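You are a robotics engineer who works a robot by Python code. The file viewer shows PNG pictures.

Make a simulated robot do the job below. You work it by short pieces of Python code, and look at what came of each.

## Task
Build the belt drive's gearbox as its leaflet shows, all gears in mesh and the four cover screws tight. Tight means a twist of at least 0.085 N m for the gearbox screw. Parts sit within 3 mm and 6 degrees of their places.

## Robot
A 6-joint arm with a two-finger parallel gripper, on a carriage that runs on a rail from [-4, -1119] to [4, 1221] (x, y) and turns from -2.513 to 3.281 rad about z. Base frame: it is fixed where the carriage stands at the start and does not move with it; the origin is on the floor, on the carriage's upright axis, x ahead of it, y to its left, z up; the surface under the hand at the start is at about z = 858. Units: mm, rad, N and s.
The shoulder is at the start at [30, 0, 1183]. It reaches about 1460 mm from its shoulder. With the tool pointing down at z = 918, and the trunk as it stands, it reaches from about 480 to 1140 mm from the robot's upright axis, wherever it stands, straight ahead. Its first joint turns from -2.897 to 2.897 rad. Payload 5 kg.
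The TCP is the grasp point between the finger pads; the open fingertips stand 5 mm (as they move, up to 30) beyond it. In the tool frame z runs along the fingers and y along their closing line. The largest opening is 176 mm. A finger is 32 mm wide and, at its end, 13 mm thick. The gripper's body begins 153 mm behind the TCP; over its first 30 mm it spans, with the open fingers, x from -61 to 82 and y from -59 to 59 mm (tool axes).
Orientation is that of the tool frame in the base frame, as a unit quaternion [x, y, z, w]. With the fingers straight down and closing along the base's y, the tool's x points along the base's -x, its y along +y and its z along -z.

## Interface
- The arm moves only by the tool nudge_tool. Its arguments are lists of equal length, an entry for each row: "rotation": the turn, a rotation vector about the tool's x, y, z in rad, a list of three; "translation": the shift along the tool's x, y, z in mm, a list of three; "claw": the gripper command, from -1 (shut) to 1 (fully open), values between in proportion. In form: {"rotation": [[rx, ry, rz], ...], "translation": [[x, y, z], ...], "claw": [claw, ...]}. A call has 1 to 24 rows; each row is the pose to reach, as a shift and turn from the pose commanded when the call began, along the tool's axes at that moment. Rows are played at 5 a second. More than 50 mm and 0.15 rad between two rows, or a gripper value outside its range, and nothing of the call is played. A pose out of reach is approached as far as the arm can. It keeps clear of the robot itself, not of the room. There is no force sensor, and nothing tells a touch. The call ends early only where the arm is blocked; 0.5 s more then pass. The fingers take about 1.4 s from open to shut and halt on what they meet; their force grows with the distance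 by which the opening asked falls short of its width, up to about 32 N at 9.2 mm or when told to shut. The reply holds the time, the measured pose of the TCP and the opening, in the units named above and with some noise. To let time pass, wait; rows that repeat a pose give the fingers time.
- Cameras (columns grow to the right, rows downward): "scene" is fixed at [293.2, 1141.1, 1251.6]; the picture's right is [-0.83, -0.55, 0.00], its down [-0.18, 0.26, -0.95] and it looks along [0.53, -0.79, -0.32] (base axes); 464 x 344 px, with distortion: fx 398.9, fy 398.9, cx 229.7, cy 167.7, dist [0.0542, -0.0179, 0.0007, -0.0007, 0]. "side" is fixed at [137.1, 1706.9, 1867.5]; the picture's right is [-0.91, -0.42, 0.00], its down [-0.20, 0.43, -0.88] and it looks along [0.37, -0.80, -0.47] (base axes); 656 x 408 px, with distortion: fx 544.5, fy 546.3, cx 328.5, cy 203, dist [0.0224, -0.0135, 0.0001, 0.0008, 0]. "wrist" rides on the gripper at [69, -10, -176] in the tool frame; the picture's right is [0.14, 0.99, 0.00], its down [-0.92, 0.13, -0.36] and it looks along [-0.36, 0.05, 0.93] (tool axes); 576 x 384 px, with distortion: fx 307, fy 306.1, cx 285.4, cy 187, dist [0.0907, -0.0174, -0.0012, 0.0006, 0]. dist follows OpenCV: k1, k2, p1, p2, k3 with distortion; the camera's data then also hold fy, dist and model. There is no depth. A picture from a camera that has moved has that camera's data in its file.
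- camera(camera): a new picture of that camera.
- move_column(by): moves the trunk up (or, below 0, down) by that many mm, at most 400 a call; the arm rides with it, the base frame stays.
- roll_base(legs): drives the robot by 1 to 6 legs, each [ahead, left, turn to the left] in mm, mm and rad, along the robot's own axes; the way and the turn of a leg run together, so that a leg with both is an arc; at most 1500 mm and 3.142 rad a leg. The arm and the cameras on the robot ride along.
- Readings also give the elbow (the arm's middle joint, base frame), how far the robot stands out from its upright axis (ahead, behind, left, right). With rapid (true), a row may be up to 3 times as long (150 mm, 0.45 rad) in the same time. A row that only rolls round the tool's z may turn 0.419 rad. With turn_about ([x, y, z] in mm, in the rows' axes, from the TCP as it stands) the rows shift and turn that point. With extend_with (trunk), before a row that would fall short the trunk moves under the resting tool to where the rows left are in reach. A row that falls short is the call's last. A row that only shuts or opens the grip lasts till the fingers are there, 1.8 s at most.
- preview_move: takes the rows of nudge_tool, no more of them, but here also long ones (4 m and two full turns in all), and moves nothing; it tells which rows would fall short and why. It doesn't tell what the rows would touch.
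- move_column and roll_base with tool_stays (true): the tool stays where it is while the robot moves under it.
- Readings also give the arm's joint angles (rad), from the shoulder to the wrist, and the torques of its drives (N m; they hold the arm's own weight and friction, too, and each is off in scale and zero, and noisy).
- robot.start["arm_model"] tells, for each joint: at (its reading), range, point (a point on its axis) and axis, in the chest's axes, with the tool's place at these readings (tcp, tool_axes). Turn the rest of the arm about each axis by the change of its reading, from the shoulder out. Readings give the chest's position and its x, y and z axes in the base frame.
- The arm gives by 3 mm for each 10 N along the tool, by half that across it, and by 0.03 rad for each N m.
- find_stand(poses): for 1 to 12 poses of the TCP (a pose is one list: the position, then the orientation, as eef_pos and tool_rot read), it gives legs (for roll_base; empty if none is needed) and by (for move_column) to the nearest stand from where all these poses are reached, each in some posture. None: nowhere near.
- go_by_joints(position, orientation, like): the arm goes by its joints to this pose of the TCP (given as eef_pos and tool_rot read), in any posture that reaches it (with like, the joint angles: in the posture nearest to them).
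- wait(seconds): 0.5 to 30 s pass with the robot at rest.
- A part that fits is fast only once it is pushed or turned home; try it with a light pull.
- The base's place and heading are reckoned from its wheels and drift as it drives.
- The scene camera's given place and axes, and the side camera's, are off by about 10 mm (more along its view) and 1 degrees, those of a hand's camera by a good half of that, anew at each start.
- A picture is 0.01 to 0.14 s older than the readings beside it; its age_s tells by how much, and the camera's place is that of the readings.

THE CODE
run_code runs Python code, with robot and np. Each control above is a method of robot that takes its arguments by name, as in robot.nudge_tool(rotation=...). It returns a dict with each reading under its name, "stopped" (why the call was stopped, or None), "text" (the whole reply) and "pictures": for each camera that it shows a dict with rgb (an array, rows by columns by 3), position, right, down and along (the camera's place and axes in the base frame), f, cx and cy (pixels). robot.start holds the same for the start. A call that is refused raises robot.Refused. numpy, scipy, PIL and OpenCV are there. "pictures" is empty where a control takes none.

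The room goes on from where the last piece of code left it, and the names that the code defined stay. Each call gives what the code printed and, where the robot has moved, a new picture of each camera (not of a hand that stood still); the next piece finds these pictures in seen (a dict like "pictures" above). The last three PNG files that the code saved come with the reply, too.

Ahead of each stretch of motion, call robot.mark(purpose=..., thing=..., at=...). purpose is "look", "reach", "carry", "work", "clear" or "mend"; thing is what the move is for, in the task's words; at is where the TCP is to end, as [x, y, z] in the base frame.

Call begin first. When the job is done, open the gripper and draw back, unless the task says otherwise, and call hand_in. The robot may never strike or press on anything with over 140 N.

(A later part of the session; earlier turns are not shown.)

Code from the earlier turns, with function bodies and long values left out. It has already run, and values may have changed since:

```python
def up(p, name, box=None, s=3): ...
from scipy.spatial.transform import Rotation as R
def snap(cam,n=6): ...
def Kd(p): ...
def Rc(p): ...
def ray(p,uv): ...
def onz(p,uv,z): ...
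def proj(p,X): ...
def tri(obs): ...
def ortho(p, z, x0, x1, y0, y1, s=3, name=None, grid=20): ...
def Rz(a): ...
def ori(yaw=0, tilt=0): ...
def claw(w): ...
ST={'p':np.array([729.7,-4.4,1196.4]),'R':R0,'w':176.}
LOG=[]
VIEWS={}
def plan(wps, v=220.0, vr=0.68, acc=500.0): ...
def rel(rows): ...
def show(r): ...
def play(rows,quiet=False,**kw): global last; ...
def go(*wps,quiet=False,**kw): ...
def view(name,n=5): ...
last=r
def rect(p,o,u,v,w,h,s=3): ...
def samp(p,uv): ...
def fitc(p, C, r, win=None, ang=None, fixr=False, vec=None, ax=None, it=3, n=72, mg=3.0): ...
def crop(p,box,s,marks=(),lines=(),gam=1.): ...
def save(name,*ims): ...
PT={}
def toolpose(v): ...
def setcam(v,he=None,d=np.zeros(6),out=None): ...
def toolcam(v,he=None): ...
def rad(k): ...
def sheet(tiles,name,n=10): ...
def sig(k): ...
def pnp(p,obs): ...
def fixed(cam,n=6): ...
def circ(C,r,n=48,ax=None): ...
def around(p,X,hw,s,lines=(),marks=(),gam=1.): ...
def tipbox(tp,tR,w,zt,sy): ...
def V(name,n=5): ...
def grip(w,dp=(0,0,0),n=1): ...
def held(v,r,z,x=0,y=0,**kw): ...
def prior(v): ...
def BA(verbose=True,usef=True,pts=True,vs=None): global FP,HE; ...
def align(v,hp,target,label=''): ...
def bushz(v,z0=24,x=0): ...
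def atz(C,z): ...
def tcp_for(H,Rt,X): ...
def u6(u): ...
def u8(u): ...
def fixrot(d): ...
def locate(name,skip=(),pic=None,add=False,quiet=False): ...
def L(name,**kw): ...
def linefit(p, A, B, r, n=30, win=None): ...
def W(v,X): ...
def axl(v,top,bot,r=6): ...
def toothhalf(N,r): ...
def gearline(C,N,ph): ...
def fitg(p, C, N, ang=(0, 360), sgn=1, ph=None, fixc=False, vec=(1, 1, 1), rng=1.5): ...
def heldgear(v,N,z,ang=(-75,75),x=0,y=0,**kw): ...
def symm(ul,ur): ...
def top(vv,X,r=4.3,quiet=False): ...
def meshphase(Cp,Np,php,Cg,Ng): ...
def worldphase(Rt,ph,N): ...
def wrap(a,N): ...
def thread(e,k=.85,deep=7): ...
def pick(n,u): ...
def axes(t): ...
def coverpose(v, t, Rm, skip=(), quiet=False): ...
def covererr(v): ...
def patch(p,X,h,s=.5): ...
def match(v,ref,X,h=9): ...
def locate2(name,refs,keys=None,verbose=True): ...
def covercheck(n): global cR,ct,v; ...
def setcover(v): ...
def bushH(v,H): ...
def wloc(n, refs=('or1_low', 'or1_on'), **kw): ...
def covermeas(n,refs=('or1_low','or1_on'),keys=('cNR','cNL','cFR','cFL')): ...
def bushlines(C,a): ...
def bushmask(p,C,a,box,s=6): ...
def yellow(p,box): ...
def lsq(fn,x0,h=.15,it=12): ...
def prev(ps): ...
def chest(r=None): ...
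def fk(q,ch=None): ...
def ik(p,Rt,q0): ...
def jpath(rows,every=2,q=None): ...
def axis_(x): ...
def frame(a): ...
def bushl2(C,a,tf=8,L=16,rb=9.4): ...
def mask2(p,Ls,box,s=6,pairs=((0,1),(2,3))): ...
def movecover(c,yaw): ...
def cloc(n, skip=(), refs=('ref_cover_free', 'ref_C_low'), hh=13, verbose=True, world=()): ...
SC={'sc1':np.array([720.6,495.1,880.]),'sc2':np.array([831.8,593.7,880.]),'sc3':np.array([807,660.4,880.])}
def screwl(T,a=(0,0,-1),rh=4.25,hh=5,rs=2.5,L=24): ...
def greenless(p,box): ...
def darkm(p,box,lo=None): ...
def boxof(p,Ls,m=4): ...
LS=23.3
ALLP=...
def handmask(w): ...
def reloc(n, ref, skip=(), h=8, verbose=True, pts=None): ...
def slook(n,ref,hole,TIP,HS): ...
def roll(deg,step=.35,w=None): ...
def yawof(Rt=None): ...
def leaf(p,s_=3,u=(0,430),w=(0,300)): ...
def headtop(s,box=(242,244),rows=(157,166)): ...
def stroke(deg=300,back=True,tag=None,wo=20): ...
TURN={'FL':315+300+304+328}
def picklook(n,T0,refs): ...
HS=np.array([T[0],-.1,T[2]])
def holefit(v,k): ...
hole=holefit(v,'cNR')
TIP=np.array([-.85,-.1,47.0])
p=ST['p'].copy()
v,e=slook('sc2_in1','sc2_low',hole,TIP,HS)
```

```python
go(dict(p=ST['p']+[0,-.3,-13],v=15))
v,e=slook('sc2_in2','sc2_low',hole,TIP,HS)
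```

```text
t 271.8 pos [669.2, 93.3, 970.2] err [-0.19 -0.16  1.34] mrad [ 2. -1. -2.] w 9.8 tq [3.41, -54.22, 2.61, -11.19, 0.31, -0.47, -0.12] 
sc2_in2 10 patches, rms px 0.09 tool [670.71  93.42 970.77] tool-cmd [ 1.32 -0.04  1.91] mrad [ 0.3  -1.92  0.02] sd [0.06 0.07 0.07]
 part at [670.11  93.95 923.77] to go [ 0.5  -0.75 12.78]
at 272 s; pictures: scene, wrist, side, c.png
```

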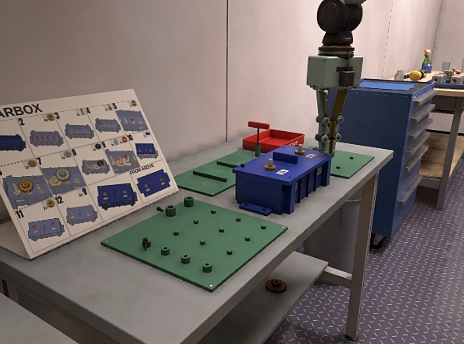

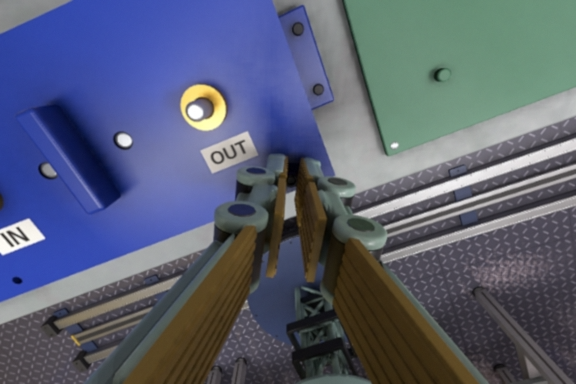

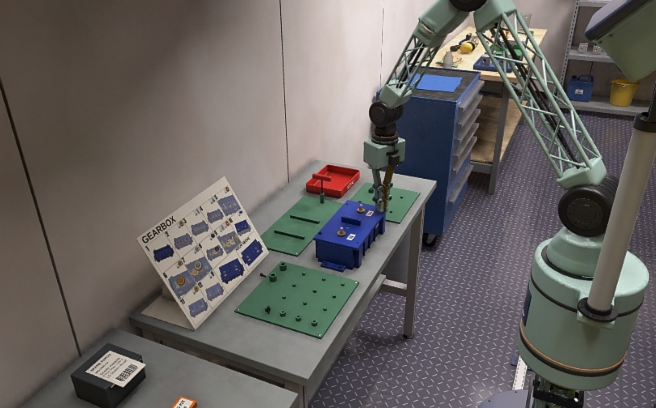

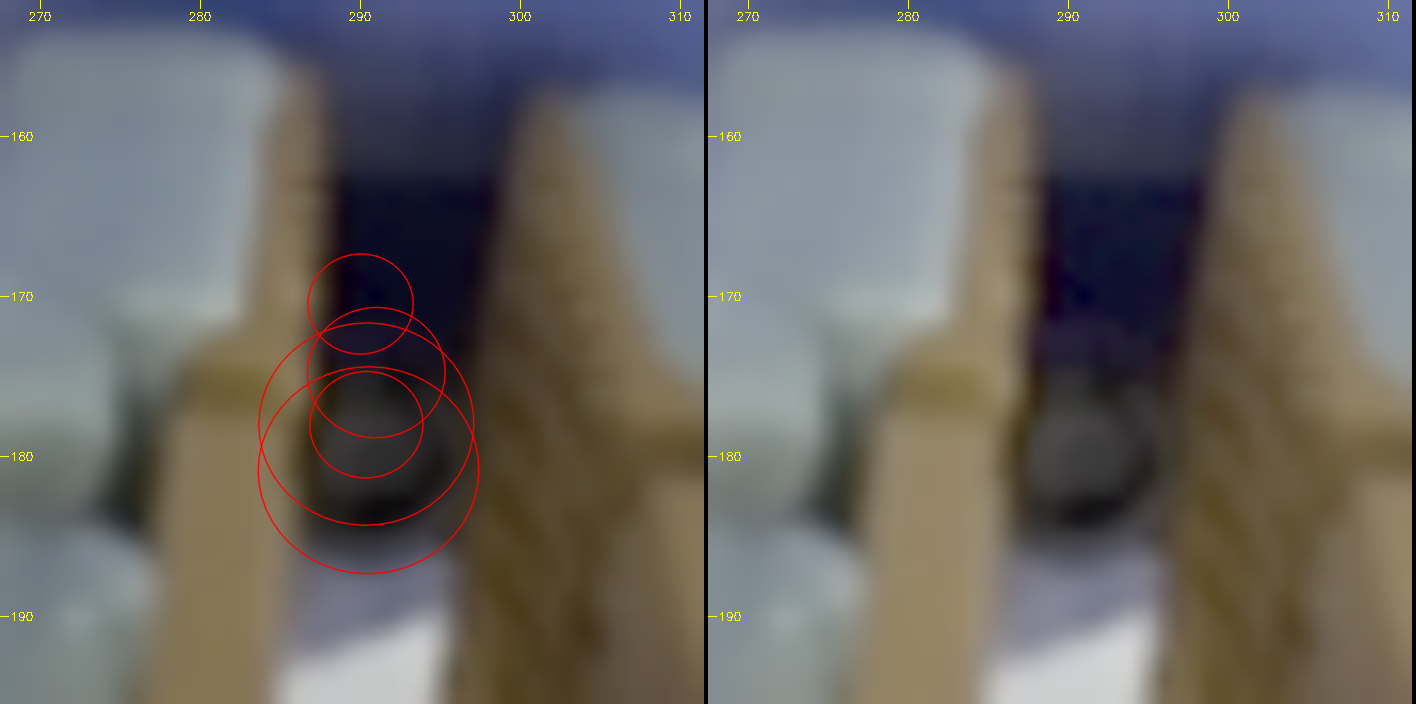

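```python
robot.mark(purpose='work',thing='screw',at=[669.2,93.9,969])
print(last['joint angles'][6])
play(roll(328,.4)); print(last['joint angles'][6]); view('sc2_s1_b'); TURN['NR']=328
def rewind(p=None,deg=328,wo=20):
    play([(ST['p'] if p is None else np.array(p,float),ST['R'],wo)],quiet=True); play(roll(-deg,.4),quiet=True)
v=cloc('sc2_s1_b',skip=['cNR'],world=['f1','f2'])
rewind([669.2,93.9,969.0])
v=reloc('sc2_o2','sc2_in2'); tc=toolcam(v)
def headlook(v,X):
    tc=toolcam(v); Hh_=(np.array(X)-v['tp'])@v['tR']; print('head in tool',Hh_)
    return around(tc,Hh_+[0,0,5],(16,16),14,gam=.5,lines=screwl(Hh_,(0,0,1),rh=4.75,hh=6,L=7)[:1])
im=[headlook(v,[670.1,93.95,946.4])]
stroke(328,back=False,tag='sc2_s2'); TURN['NR']+=328
reloc('sc2_s2_a','sc2_o2'); reloc('sc2_s2_b','sc2_s1_b'); save('c.png',*im)
```

```text
-2.862
t 276.1 pos [669.3, 93.7, 968.6] err [-0.09  0.24 -0.26] mrad [ 2. -4. -1.] w 9.8 tq [3.5, -55.26, 2.51, -9.43, 0.02, 0.84, -0.07] 
2.852
sc2_s1_b {'lo1': [0.1, 0.0], 'f2': [-0.1, -0.1]} 
  tool [670.52  94.24 968.13] tool-cmd [ 1.14  0.78 -0.73] mrad [ 2.46 -4.11 -0.46] sd [0.14 0.12 0.59 1.11 1.08 1.12]
sc2_o2 13 patches, rms px 0.13 tool [669.95  93.1  968.83] tool-cmd [ 0.75 -0.8  -0.17] mrad [-2.53 -1.44  8.27] sd [0.05 0.05 0.05]
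head in tool [-0.35 -0.85 22.43]
t 282.0 pos [670.1, 93.4, 969.1] err [ 0.9 -0.5  0.1] mrad [-0. -0. -2.] w 9.4 tq [4.55, -55.64, 1.89, -9.57, -0.31, 0.39, -0.09] 
t 286.3 pos [668.8, 93.0, 968.4] err [-0.4 -0.9 -0.6] mrad [-0.  2.  3.] w 9.4 tq [3.57, -57.94, 2.91, -13.44, -0.02, -0.43, -0.36] 
sc2_s2_a 13 patches, rms px 0.06 tool [670.52  93.93 968.4 ] tool-cmd [ 1.32  0.03 -0.6 ] mrad [-1.28 -1.96 -1.3 ] sd [0.04 0.04 0.05]
sc2_s2_b 10 patches, rms px 0.09 tool [670.59  94.32 966.65] tool-cmd [ 1.39  0.42 -2.35] mrad [1.3  3.36 7.86] sd [0.06 0.06 0.09]
at 286 s; pictures: scene, wrist, side, c.png
```

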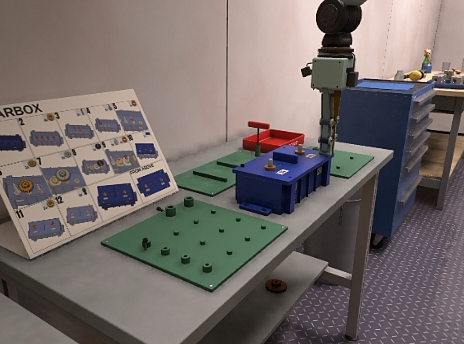

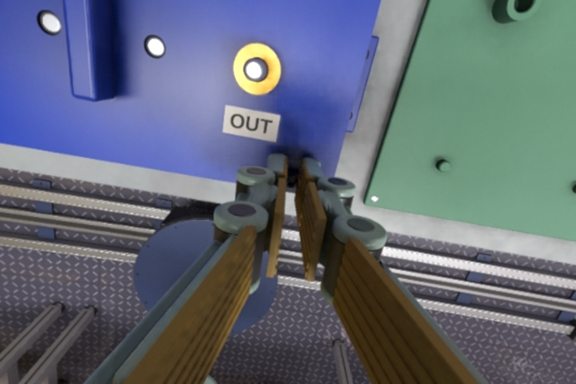

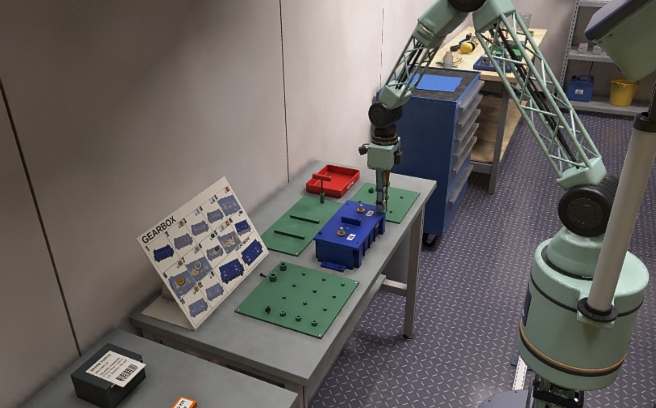

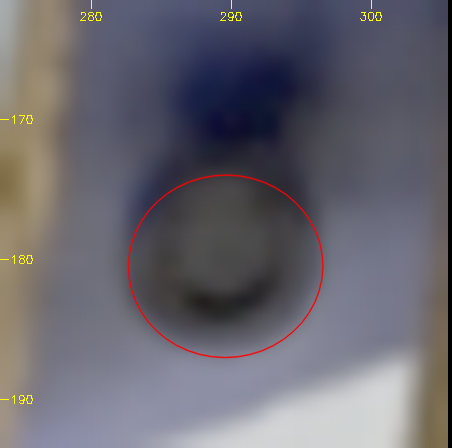

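```python
PL={k:ALLP[k] for k in ['lo1','lo2','li1','li2','ax1','ax2','q7','hNL','hFR','q3','q4','q16','q1','q2']}
PL.update({'lo3':[702,127,936.55],'bo1':[726,137,944.5],'bo2':[745,118,944.5],'ce':[658,82,936.55],'mc':[628,7,856.5]})
for n in ['sc2_s1_b','sc2_s2_b']: reloc(n,'sc2_in2',pts=PL); reloc(n,'sc2_o2',pts=PL)
reloc('sc2_s2_b','sc2_s1_b')
for s_,r_ in LOG[-8:]: print(r_['time_s'],s_['p'],r_['eef_pos'],r_['joint torques'])
ortho(VIEWS['sc2_s2_b'],936.55,640,820,40,260,s=3.5,name='o1.png');ortho(VIEWS['sc2_o2'],936.55,640,820,40,260,s=3.5,name='o2.png')
```

```text
sc2_s1_b 3 patches, rms px 0.15 tool [670.51  94.08 969.85] tool-cmd [1.13 0.62 0.99] mrad [ 2.55 -4.55  0.16] sd [0.07 0.09 0.32]
sc2_s1_b 3 patches, rms px 0.08 tool [670.62  94.16 969.53] tool-cmd [1.23 0.71 0.67] mrad [ 2.44 -4.43  1.  ] sd [0.07 0.09 0.28]
sc2_s2_b 3 patches, rms px 0.28 tool [670.45  94.37 968.36] tool-cmd [ 1.25  0.47 -0.64] mrad [0.84 1.08 4.46] sd [0.07 0.11 0.3 ]
sc2_s2_b 3 patches, rms px 0.29 tool [670.52  94.46 968.24] tool-cmd [ 1.32  0.56 -0.76] mrad [0.52 1.28 4.94] sd [0.07 0.1  0.27]
sc2_s2_b 10 patches, rms px 0.11 tool [670.67  94.26 968.  ] tool-cmd [ 1.47  0.36 -1.  ] mrad [1.41 2.72 9.07] sd [0.07 0.06 0.1 ]
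269.6 [670.39  92.16 980.26] [670.8, 91.4, 983.6] [1.99, -50.12, 2.23, -9.43, 0.37, -0.02, 0.01]
270.6 [669.39  93.76 981.86] [669.5, 94.2, 980.9] [1.68, -55.19, 2.09, -11.29, 0.34, 0.25, -0.03]
271.8 [669.39  93.46 968.86] [669.2, 93.3, 970.2] [3.41, -54.22, 2.61, -11.19, 0.31, -0.47, -0.12]
276.1 [669.39  93.46 968.86] [669.3, 93.7, 968.6] [3.5, -55.26, 2.51, -9.43, 0.02, 0.84, -0.07]
276.9 [669.2  93.9 969. ] [668.2, 94.3, 968.7] [1.58, -54.9, 2.36, -10.75, 0.37, 0.27, 0.01]
281.2 [669.2  93.9 969. ] [668.7, 94.1, 968.7] [1.91, -54.17, 2.05, -9.9, 0.47, 0.07, 0.05]
282.0 [669.2  93.9 969. ] [670.1, 93.4, 969.1] [4.55, -55.64, 1.89, -9.57, -0.31, 0.39, -0.09]
286.3 [669.2  93.9 969. ] [668.8, 93.0, 968.4] [3.57, -57.94, 2.91, -13.44, -0.02, -0.43, -0.36]
at 286 s; pictures: o1.png, o2.png
```

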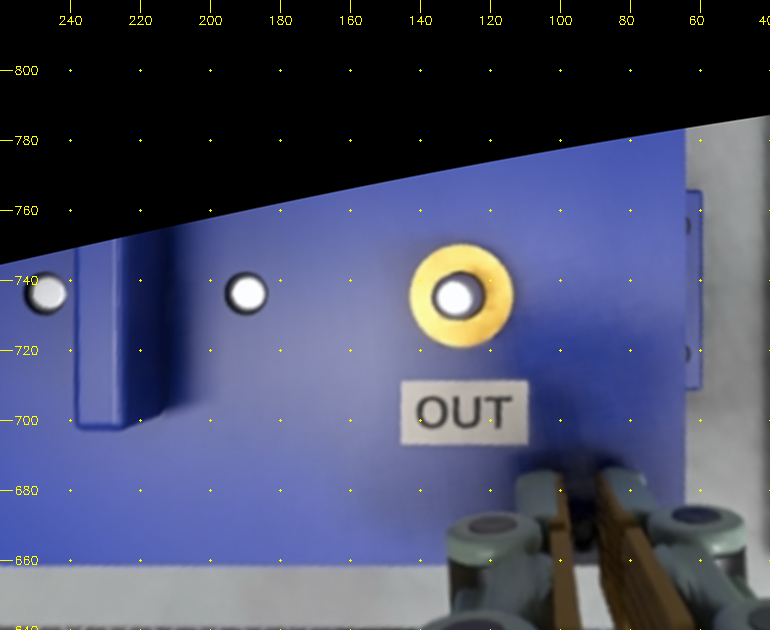

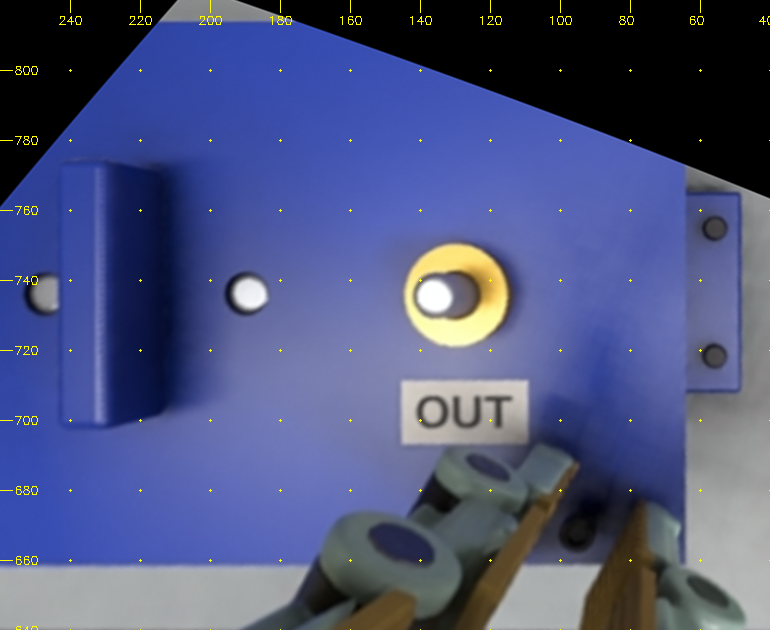

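```python
def sink(tag,ra,rb,ro=None,X=None):
    a=reloc(tag+'_a',ra,verbose=False); b=reloc(tag+'_b',rb,verbose=False); s=''
    print(tag,'z',a['tp'][2].round(2),'->',b['tp'][2].round(2),'sank',(a['tp'][2]-b['tp'][2]).round(2),'w',a['read']['grip_width'],b['read']['grip_width'],'tq',b['read']['joint torques'][1],b['read']['joint torques'][6])
def headdrop(n,ref,X):
    v=reloc(n,ref,verbose=False); m=match(v,VIEWS[ref],np.array(X,float),4); d=v['position']-np.array(X); u=d[:2]/np.linalg.norm(d[:2])
    print(n,'head shift',m[0].round(2),'corr',round(m[1],2),'-> lower by',round(m[0]@u*d[2]/np.linalg.norm(d[:2]),2)); return v
XN=[670.1,93.95,945]
sink('sc2_s2','sc2_o2','sc2_s1_b')
for i in (3,4,5):
    rewind(); v=headdrop(f'sc2_o{i}','sc2_o2',XN); im.append(headlook(v,[670.1,93.95,946.4]))
    stroke(328,back=False,tag=f'sc2_s{i}'); TURN['NR']+=328
    sink(f'sc2_s{i}','sc2_o2','sc2_s1_b')
save('c.png',*im)
```

```text
sc2_s2 z 968.4 -> 968.0 sank 0.4 w 9.4 9.4 tq -57.94 -0.36
sc2_o3 head shift [ 0.28 -0.11] corr 0.97 -> lower by 0.82
head in tool [-0.81 -0.84 22.16]
t 292.2 pos [669.0, 94.4, 969.1] err [-0.2  0.5  0.1] mrad [-2.  1.  6.] w 9.6 tq [3.56, -56.42, 2.3, -9.7, -0.23, 0.41, 0.04] 
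t 296.5 pos [669.2, 93.7, 967.2] err [ 0.  -0.2 -1.8] mrad [ 2.  4. -5.] w 9.6 tq [4.96, -59.78, 2.39, -13.3, -0.03, -0.63, 0.05] 
sc2_s3 z 968.13 -> 967.83 sank 0.31 w 9.6 9.6 tq -59.78 0.05
sc2_o4 head shift [ 0.68 -0.34] corr 0.97 -> lower by 2.12
head in tool [-0.96 -0.14 22.89]
t 302.4 pos [670.3, 93.8, 969.2] err [ 1.1 -0.1  0.2] mrad [ 1. -2. -2.] w 9.3 tq [1.84, -55.02, 2.71, -10.95, 0.32, 0.26, -0.05] 
t 306.7 pos [667.4, 94.8, 967.8] err [-1.8  0.9 -1.2] mrad [ -2. -14.  -3.] w 9.3 tq [4.23, -54.73, 2.73, -13.2, -0.3, 0.64, 0.02] 
sc2_s4 z 969.28 -> 968.77 sank 0.51 w 9.3 9.3 tq -54.73 0.02
sc2_o5 head shift [ 0.99 -0.43] corr 0.95 -> lower by 2.98
head in tool [-0.42 -0.69 22.06]
t 312.6 pos [668.9, 94.2, 969.6] err [-0.3  0.3  0.6] mrad [-1.  2.  6.] w 8.6 tq [5.03, -54.85, 2.46, -9.7, -0.39, 0.26, -0.04] 
t 316.9 pos [668.9, 93.9, 969.1] err [-0.3  0.   0.1] mrad [ 8. -2. -1.] w 8.6 tq [3.96, -57.4, 2.21, -13.01, 0.61, -0.72, -0.95] 
sc2_s5 z 968.69 -> 968.76 sank -0.07 w 8.6 8.6 tq -57.4 -0.95
at 317 s; pictures: scene, wrist, side, c.png
```

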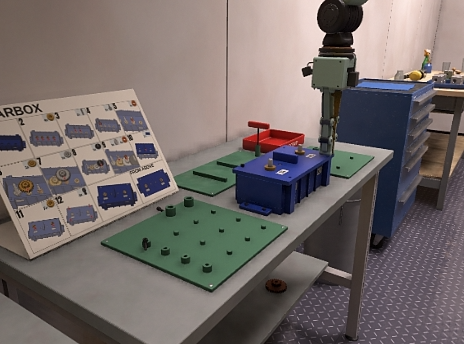

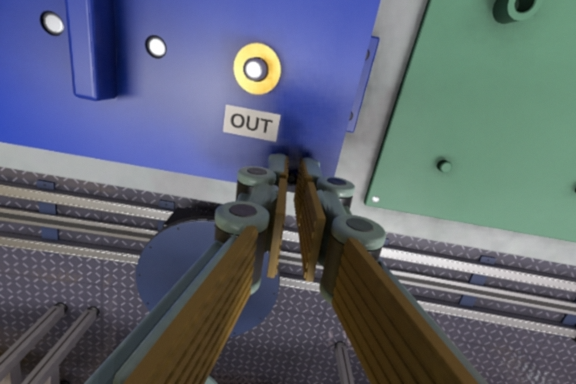

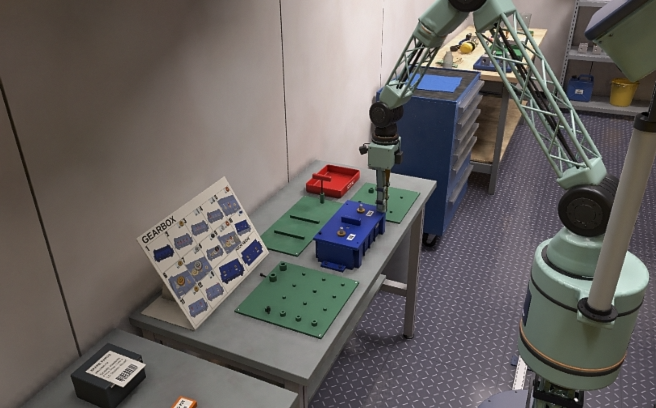

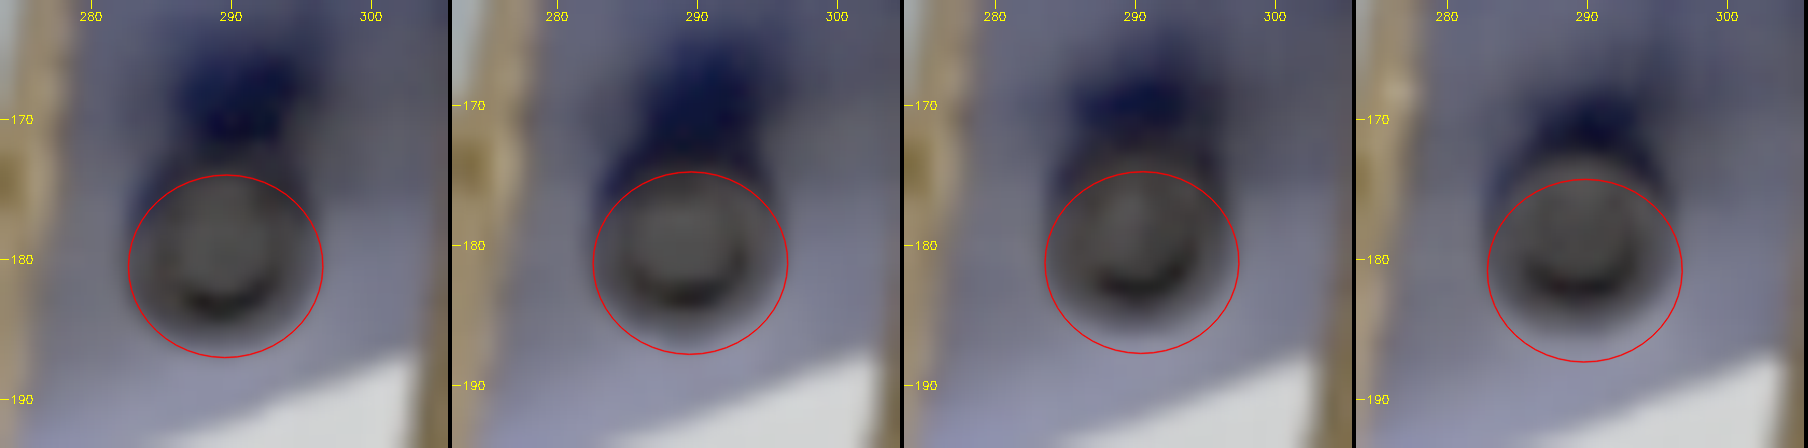

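```python
q=VIEWS['sc2_down']; f=fitc(q,SC['sc3'],4.5,win=2.5,it=4); print(f['C'],f['r'])
robot.mark(purpose='clear',thing='screw',at=[669.2,93.9,1005])
grip(22); v=reloc('sc2_free','sc2_s5_b'); im1=headlook(v,[670.1,93.95,943])
SC['sc3']=np.array([807,660.6,879.7]); tgt=SC['sc3']+[0,0,24]
robot.mark(purpose='reach',thing='screw',at=tgt.tolist())
rows=plan([dict(p=[669.5,95,1015],R=ori(-168),r=18),dict(p=[740,400,1020],R=ori(-90),w=24,r=80),dict(p=tgt+[0,-1,45],R=ori(-22),r=28),dict(p=tgt+[-1,-1,0],R=ori(-15),v=90)],vr=.72); jpath(rows,4)
play(rows)
v,T2=picklook('sc3_down',SC['sc3'],['sc2_down','white_down']); save('d.png',im1)
```

```text
[807.88 660.57 880.  ] 4.821751995449956
t 317.6 pos [668.9, 92.9, 970.0] err [-0.3 -1.   1. ] mrad [ 4. -2.  1.] w 21.9 tq [1.76, -55.58, 2.45, -10.59, 0.31, 0.03, 0.02] 
sc2_free 11 patches, rms px 0.06 tool [671.03  93.05 969.84] tool-cmd [ 1.83 -0.85  0.84] mrad [ 0.59 -3.21 -1.25] sd [0.06 0.05 0.07]
head in tool [-0.99 -0.91 26.84]
0 [669.  94. 981.] [ 0.25  0.58  2.06 -0.    0.5   2.81]
4 [ 691.  188. 1017.] [0.11 0.53 2.03 0.   0.57 2.42]
8 [ 721.  316. 1019.] [-0.08  0.56  1.97  0.    0.62  2.03]
12 [ 751.  444. 1008.] [-0.25  0.63  1.85 -0.    0.67  1.63]
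16 [784. 570. 973.] [-0.39  0.74  1.68  0.    0.72  1.19]
20 [807. 659. 934.] [-0.47  0.85  1.53 -0.    0.76  0.83]
22 [806. 660. 904.] [-0.47  0.88  1.54  0.    0.72  0.74]
max step [0.05 0.04 0.05 0.   0.05 0.11]
t 322.6 pos [806.0, 659.0, 903.0] err [ 0.  -0.6 -0.7] mrad [-6.  3.  1.] w 23.7 tq [1.84, -74.69, 1.99, -14.32, 0.36, 0.18, 0.06] 
sc3_down {'q9': (2, [-0.0, -0.0]), 'q15': (1, [-0.1, 0.3]), 'q17': (1, [-0.1, 0.2])} 
  tool [805.35 658.67 903.94] tool-cmd [-0.65 -0.93  0.24] mrad [-5.26  2.5   2.59] sd [0.09 0.09 0.23 1.04 1.12 0.51]
expected [-1.13  2.42 24.23] seen [-3.14  2.74 24.23] 4.084431183413046 world [809.02 660.39 879.7 ]
at 323 s; pictures: scene, wrist, side, c.png, d.png
```

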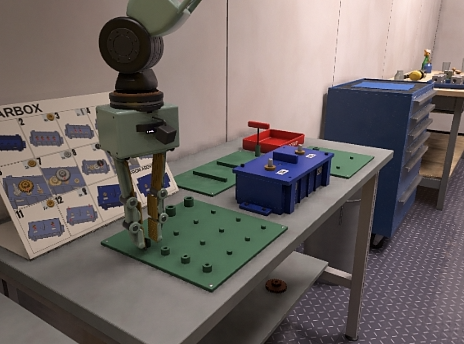

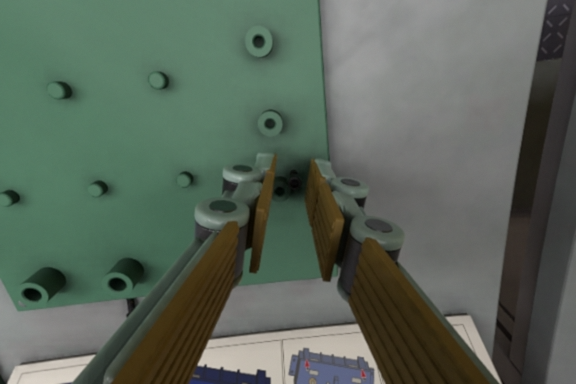

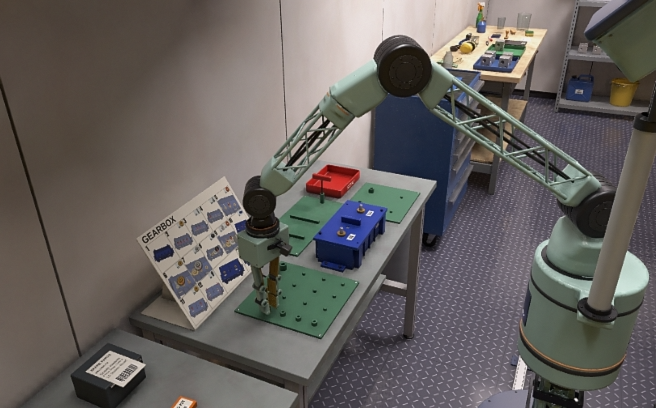

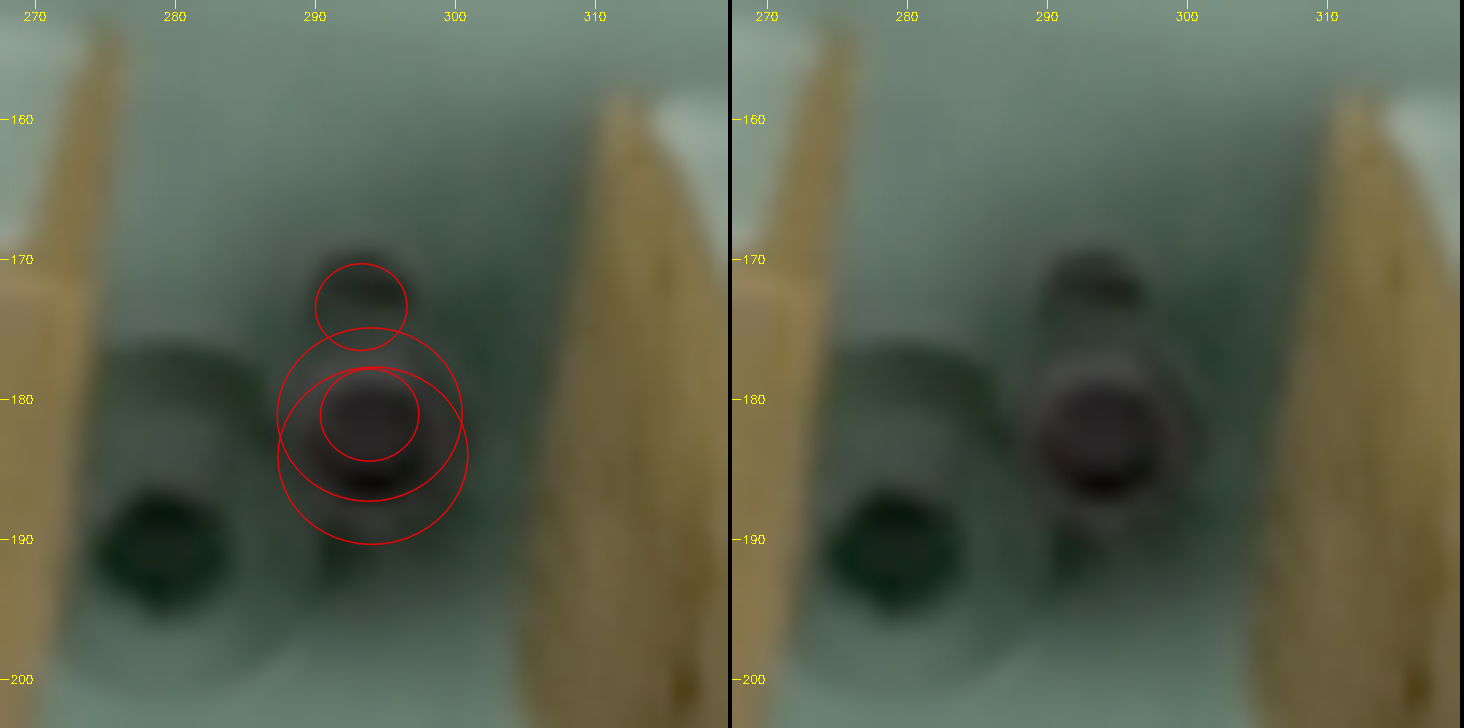

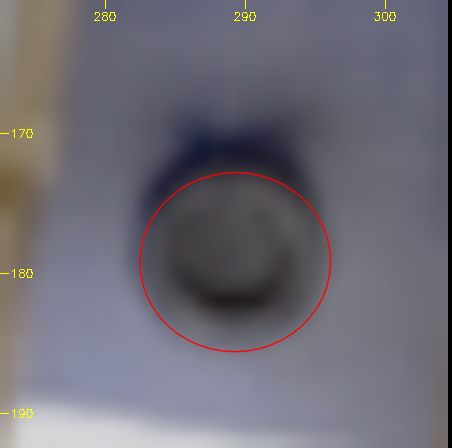

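```python
T2=np.array([-2.75,2.7,24.23]); d=ST['R'].apply([-2.3,2.4,0])
play([(ST['p']+d,ST['R'],20),(ST['p']+d,ST['R'],17),(ST['p']+d,ST['R'],0)])
v=reloc('sc3_held','sc3_down'); tc=toolcam(v); T=(W(VIEWS['sc3_down'],T2)-v['tp'])@v['tR']; print(T)
save('d.png',around(tc,T+[0,0,8],(26,26),14,gam=.6,lines=screwl(T,(0,0,1),rh=4.7,hh=6,L=23.3)),around(tc,T+[0,0,8],(26,26),14,gam=.5))
assert 8<last['grip_width']<11
HS=np.array([T[0],-.1,T[2]]); TIP=HS+[0,0,LS]
tgt=PT['cFR']+[0,0,12+TIP[2]]
robot.mark(purpose='carry',thing='screw',at=tgt.tolist())
rows=plan([dict(p=ST['p']+[0,-3,75],R=ori(0),r=40),dict(p=[815,400,1030],R=ori(75),r=80),dict(p=tgt+[-1,2,20],R=ori(149),r=15),dict(p=tgt+[-1,0,0],R=ori(153),v=60)],vr=.72); jpath(rows,6)
play(rows)
v=cloc('sc3_low'); tc=toolcam(v); up(v,'w.png',s=2)
Ht=(PT['cFR']-v['tp'])@v['tR']; print('hole in tool',Ht)
save('c.png',around(tc,HS+[0,0,15],(22,22),16,gam=.6,lines=screwl(HS,(0,0,1),rh=4.75,hh=6,L=LS)+[circ(Ht,3.1)]),around(tc,HS+[0,0,15],(22,22),16,gam=.6))
```

```text
t 323.6 pos [809.5, 659.1, 903.6] err [ 0.66 -2.22 -0.1 ] mrad [-6.  3.  1.] w 9.8 tq [1.27, -73.53, 2.42, -13.96, 0.27, 0.04, -0.04] 
sc3_held 8 patches, rms px 0.05 tool [808.6  661.05 903.58] tool-cmd [-0.24 -0.27 -0.12] mrad [-5.    1.83  1.68] sd [0.05 0.05 0.18]
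[-0.2  -0.44 23.89]
0 [809. 661. 916.] [-0.47  0.87  1.53 -0.    0.74  0.7 ]
6 [ 812.  543. 1002.] [-0.35  0.73  1.63  0.    0.78 -0.23]
12 [ 813.  373. 1028.] [-0.14  0.66  1.72  0.    0.76 -1.27]
18 [ 805.  176. 1020.] [ 0.11  0.65  1.76 -0.    0.73 -2.36]
23 [801.  94. 996.] [ 0.21  0.69  1.75 -0.    0.71 -2.88]
max step [0.04 0.03 0.03 0.   0.04 0.18]
t 328.9 pos [800.9, 92.4, 997.7] err [-0.51 -1.28  1.96] mrad [-5. -3. -1.] w 9.8 tq [1.88, -63.72, 2.62, -13.51, 0.46, 0.13, -0.07] 
sc3_low {'li2': [-0.0, -0.0]} 
  tool [801.57  92.24 997.24] tool-cmd [ 0.16 -1.44  1.5 ] mrad [-5.18 -2.41 -1.93] sd [0.45 0.56 0.54 1.15 1.19 1.13]
hole in tool [-0.18 -1.88 60.69]
at 329 s; pictures: scene, wrist, side, d.png, w.png, c.png
```

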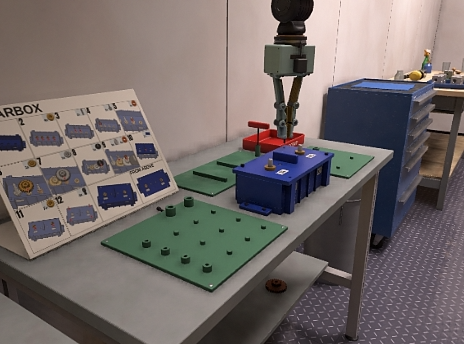

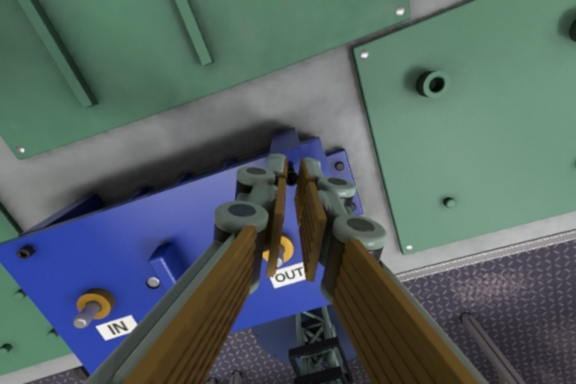

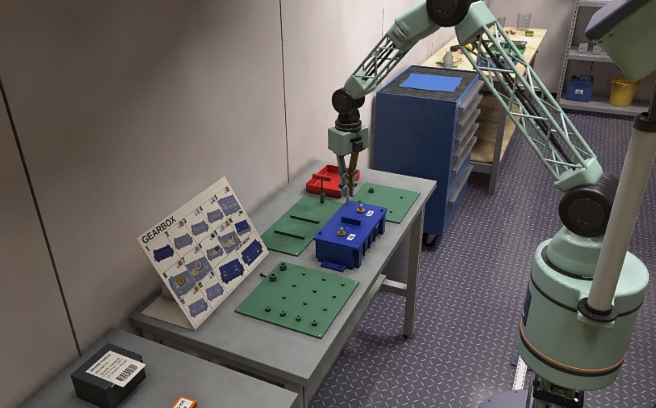

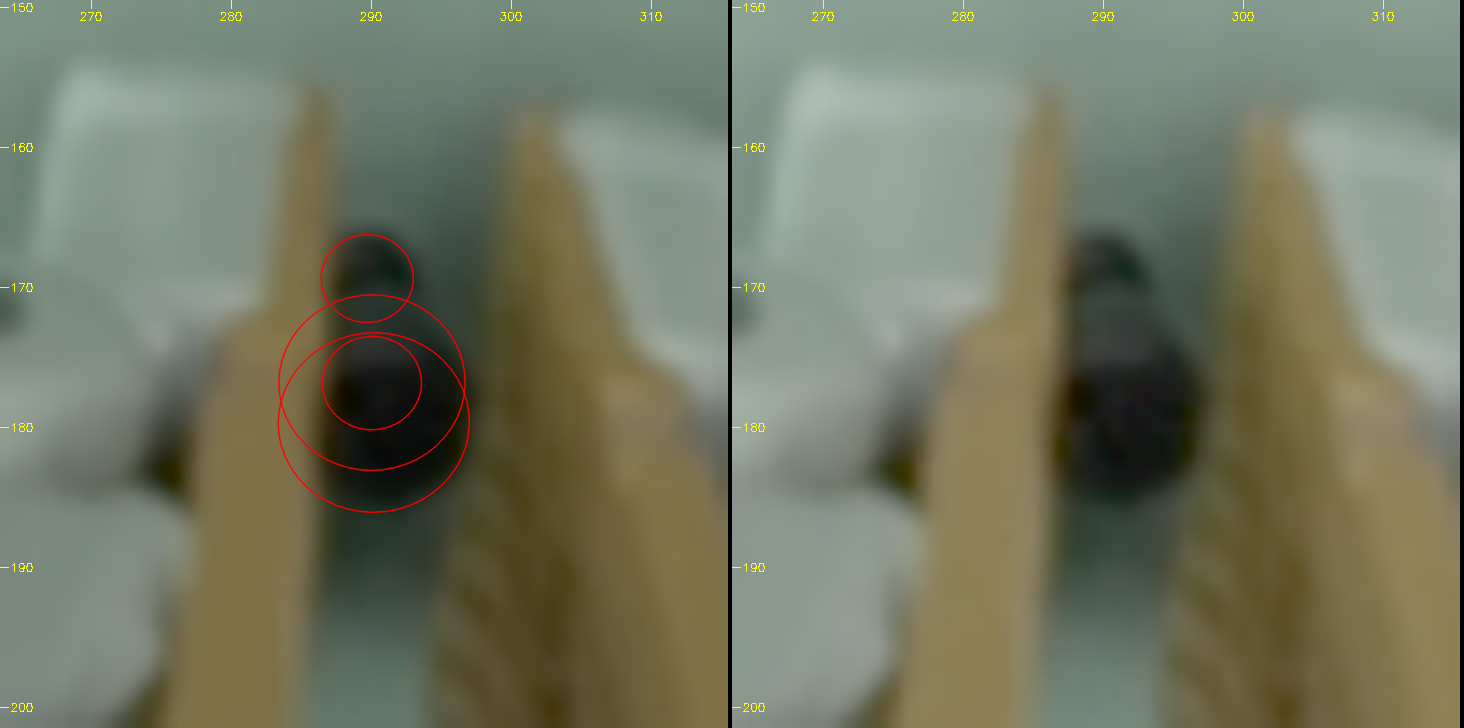

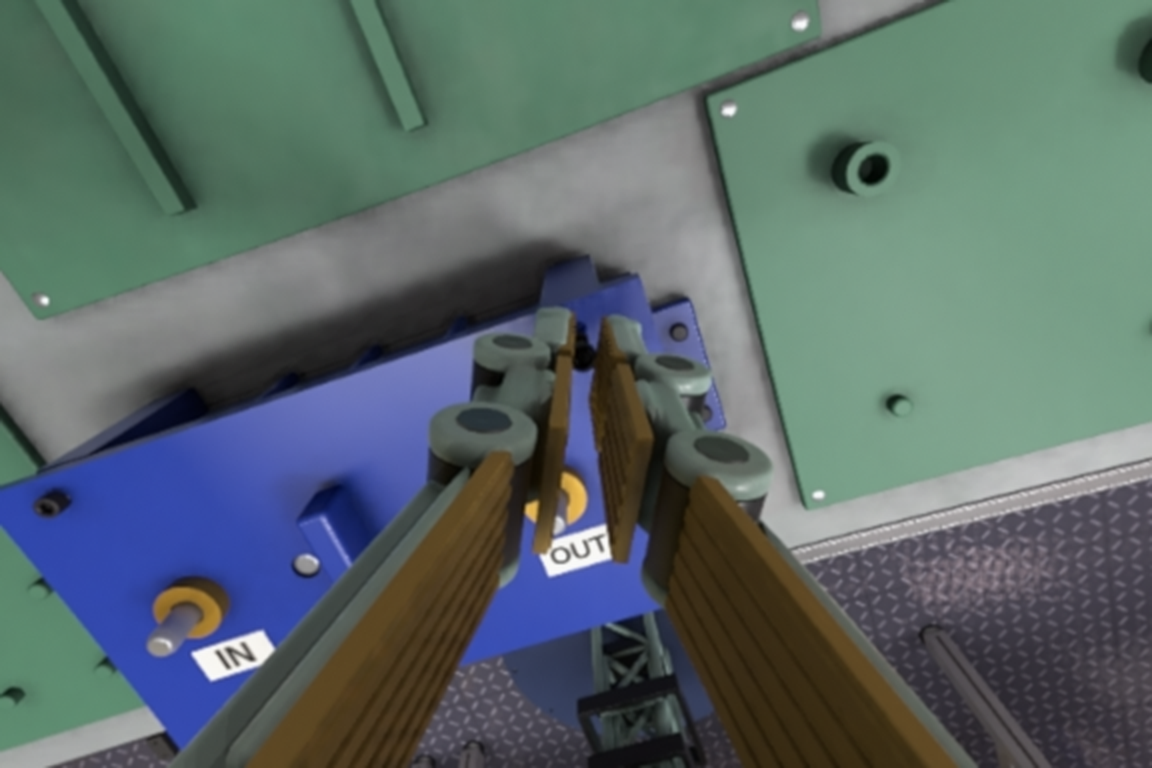

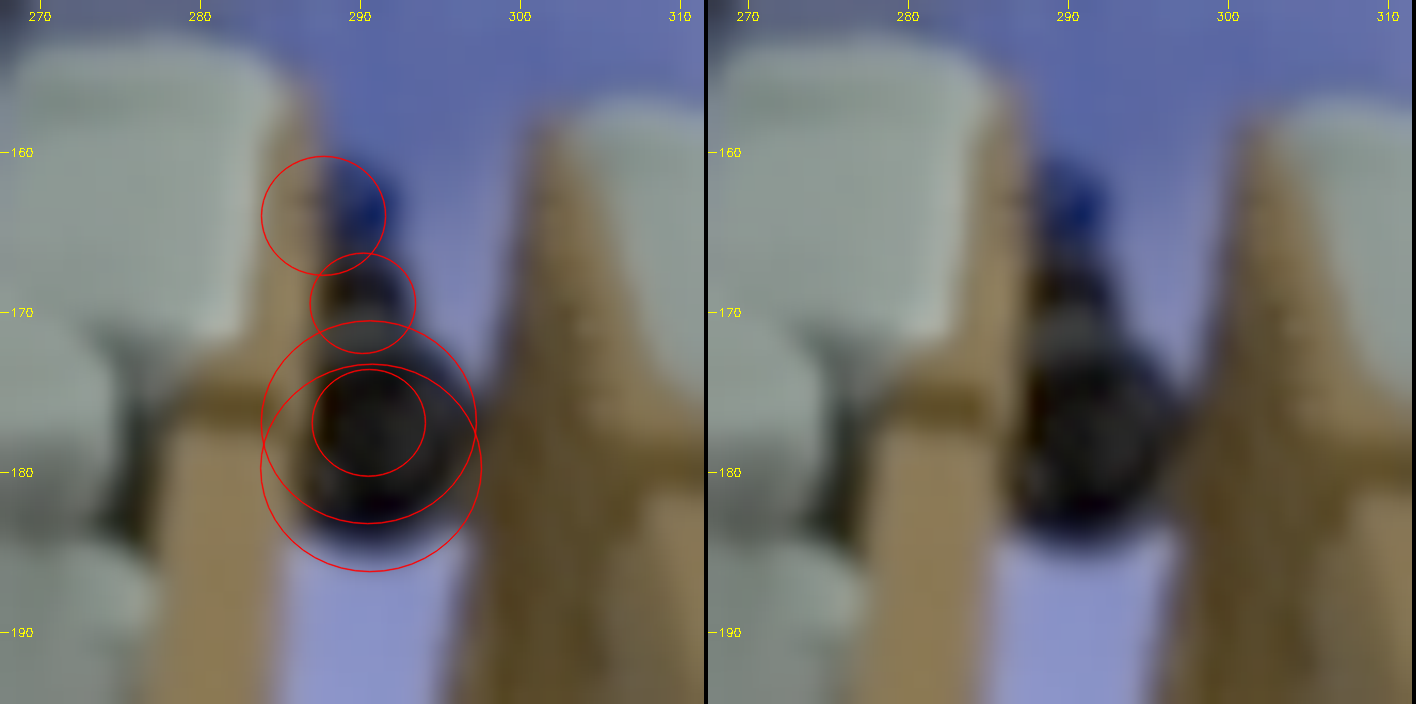

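```python
v=locate2('sc3_low',['or1_low','C_low','C_on','sc2_low'])
y=yawof(R.from_matrix(v['tR']))+180; X0=onz(v,[288.7,164.1],936.55); f=fitc(v,X0,3.1,fixr=True,ang=[(y-115,y-5)],mg=2); hole=f['C']; print(X0,hole,f['mad'],PT['bFR'])
TIP=np.array([-.1,-.15,47.2]); e=align(v,TIP,hole)
go(dict(p=ST['p']+[.7*e[0],.7*e[1],e[2]+6],v=25,r=0),dict(p=ST['p']+[.7*e[0],.7*e[1],e[2]+1.5],v=15))
v,e=slook('sc3_near','sc3_low',hole,TIP,HS)
```

```text
sc3_low {'q3': (3, [0.1, 0.0]), 'q6': (3, [-0.1, 0.0]), 'q7': (1, [0.0, -0.2]), 'q16': (2, [0.0, 0.1])} 
  tool [800.24  92.74 996.96] tool-cmd [-1.17 -0.94  1.22] mrad [-4.23 -2.32 -0.68] sd [0.18 0.23 0.2  0.98 1.02 0.51]
[800.82  93.5  936.55] [800.82  93.41 936.55] 0.053871229400598075 [801.55  93.54 926.41]
 part at [800.33  92.72 949.76] to go [  0.49   0.7  -13.21]
t 329.8 pos [801.9, 93.5, 985.1] err [ 0.15 -0.67  1.07] mrad [-3. -3. -1.] w 9.8 tq [1.76, -64.61, 2.41, -14.54, 0.29, 0.18, 0.03] 
sc3_near 8 patches, rms px 0.16 tool [802.47  93.33 985.4 ] tool-cmd [ 0.72 -0.83  1.37] mrad [-3.34 -2.04 -2.07] sd [0.08 0.1  0.07]
 part at [802.55  93.35 938.2 ] to go [-1.73  0.06 -1.65]
at 330 s; pictures: scene, wrist, side, c.png
```

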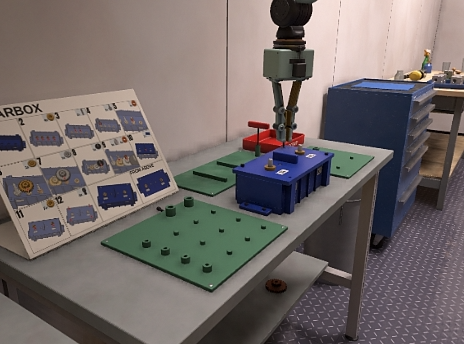

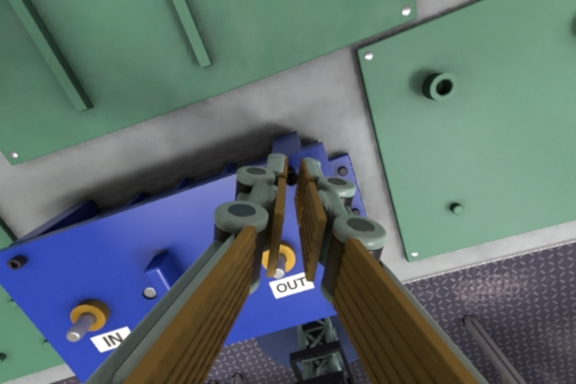

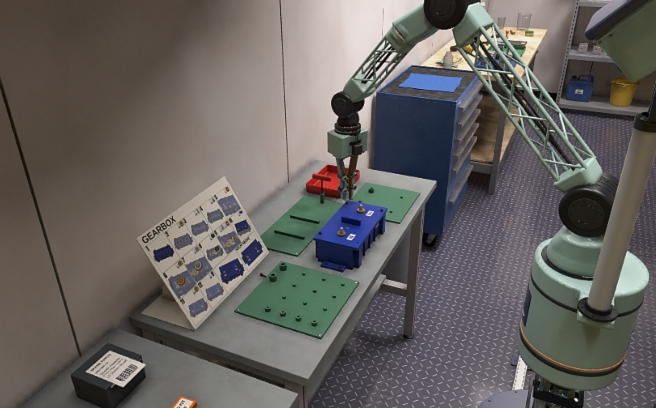

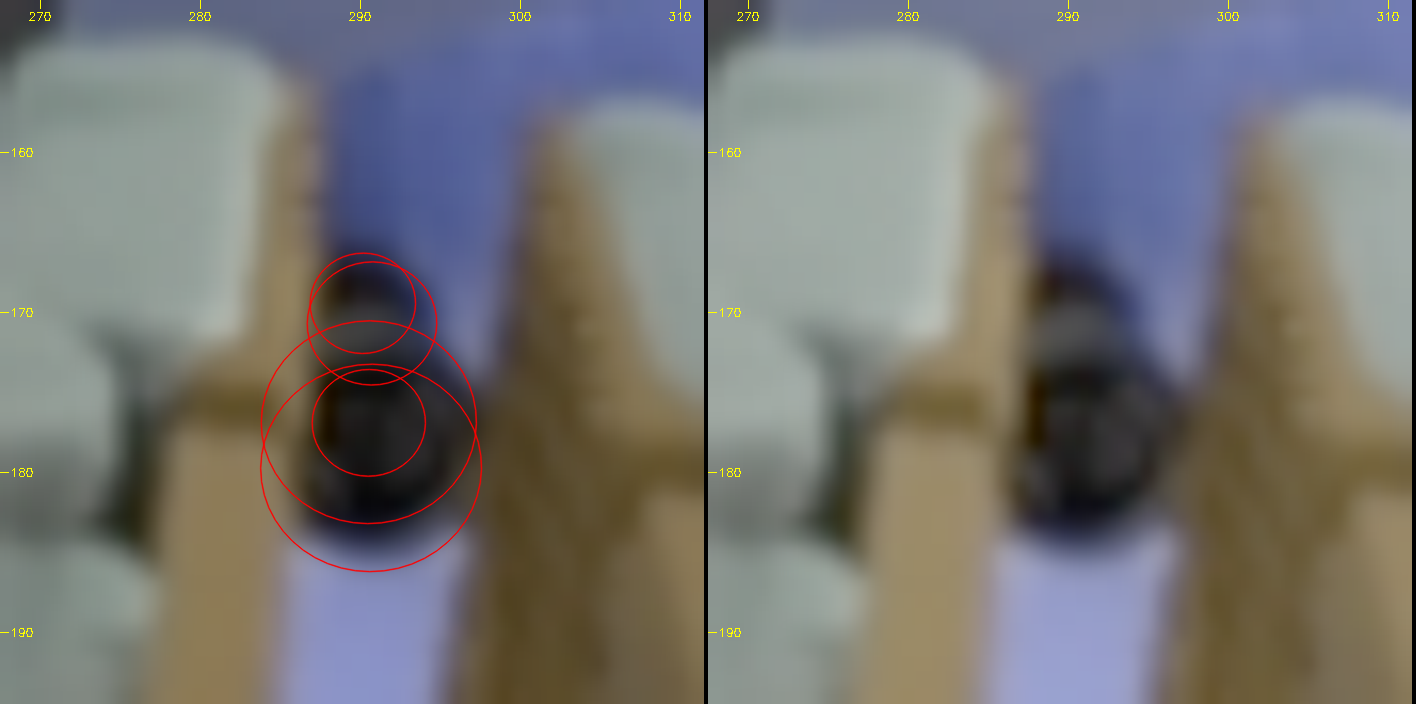

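```python
p=ST['p'].copy()
play([(p+[-.5,0,-1.3],ST['R'],0),(p+[-1.0,0,-2.6],ST['R'],0),(p+[-1.5,0,-3.0],ST['R'],0),(p+[-1.7,0,-3.4],ST['R'],0)])
v,e=slook('sc3_in','sc3_low',hole,TIP,HS)
```

```text
t 331.0 pos [801.1, 93.5, 980.5] err [ 1.05 -0.67 -0.13] mrad [-4. -1. -1.] w 9.8 tq [2.43, -65.03, 1.97, -14.29, 0.47, 0.13, -0.05] 
sc3_in 7 patches, rms px 0.39 tool [800.5   94.37 980.81] tool-cmd [0.45 0.2  0.17] mrad [-4.76 -4.33 -2.08] sd [0.08 0.1  0.07]
 part at [800.69  94.32 933.61] to go [ 0.14 -0.91  2.94]
at 331 s; pictures: scene, wrist, side, c.png
```

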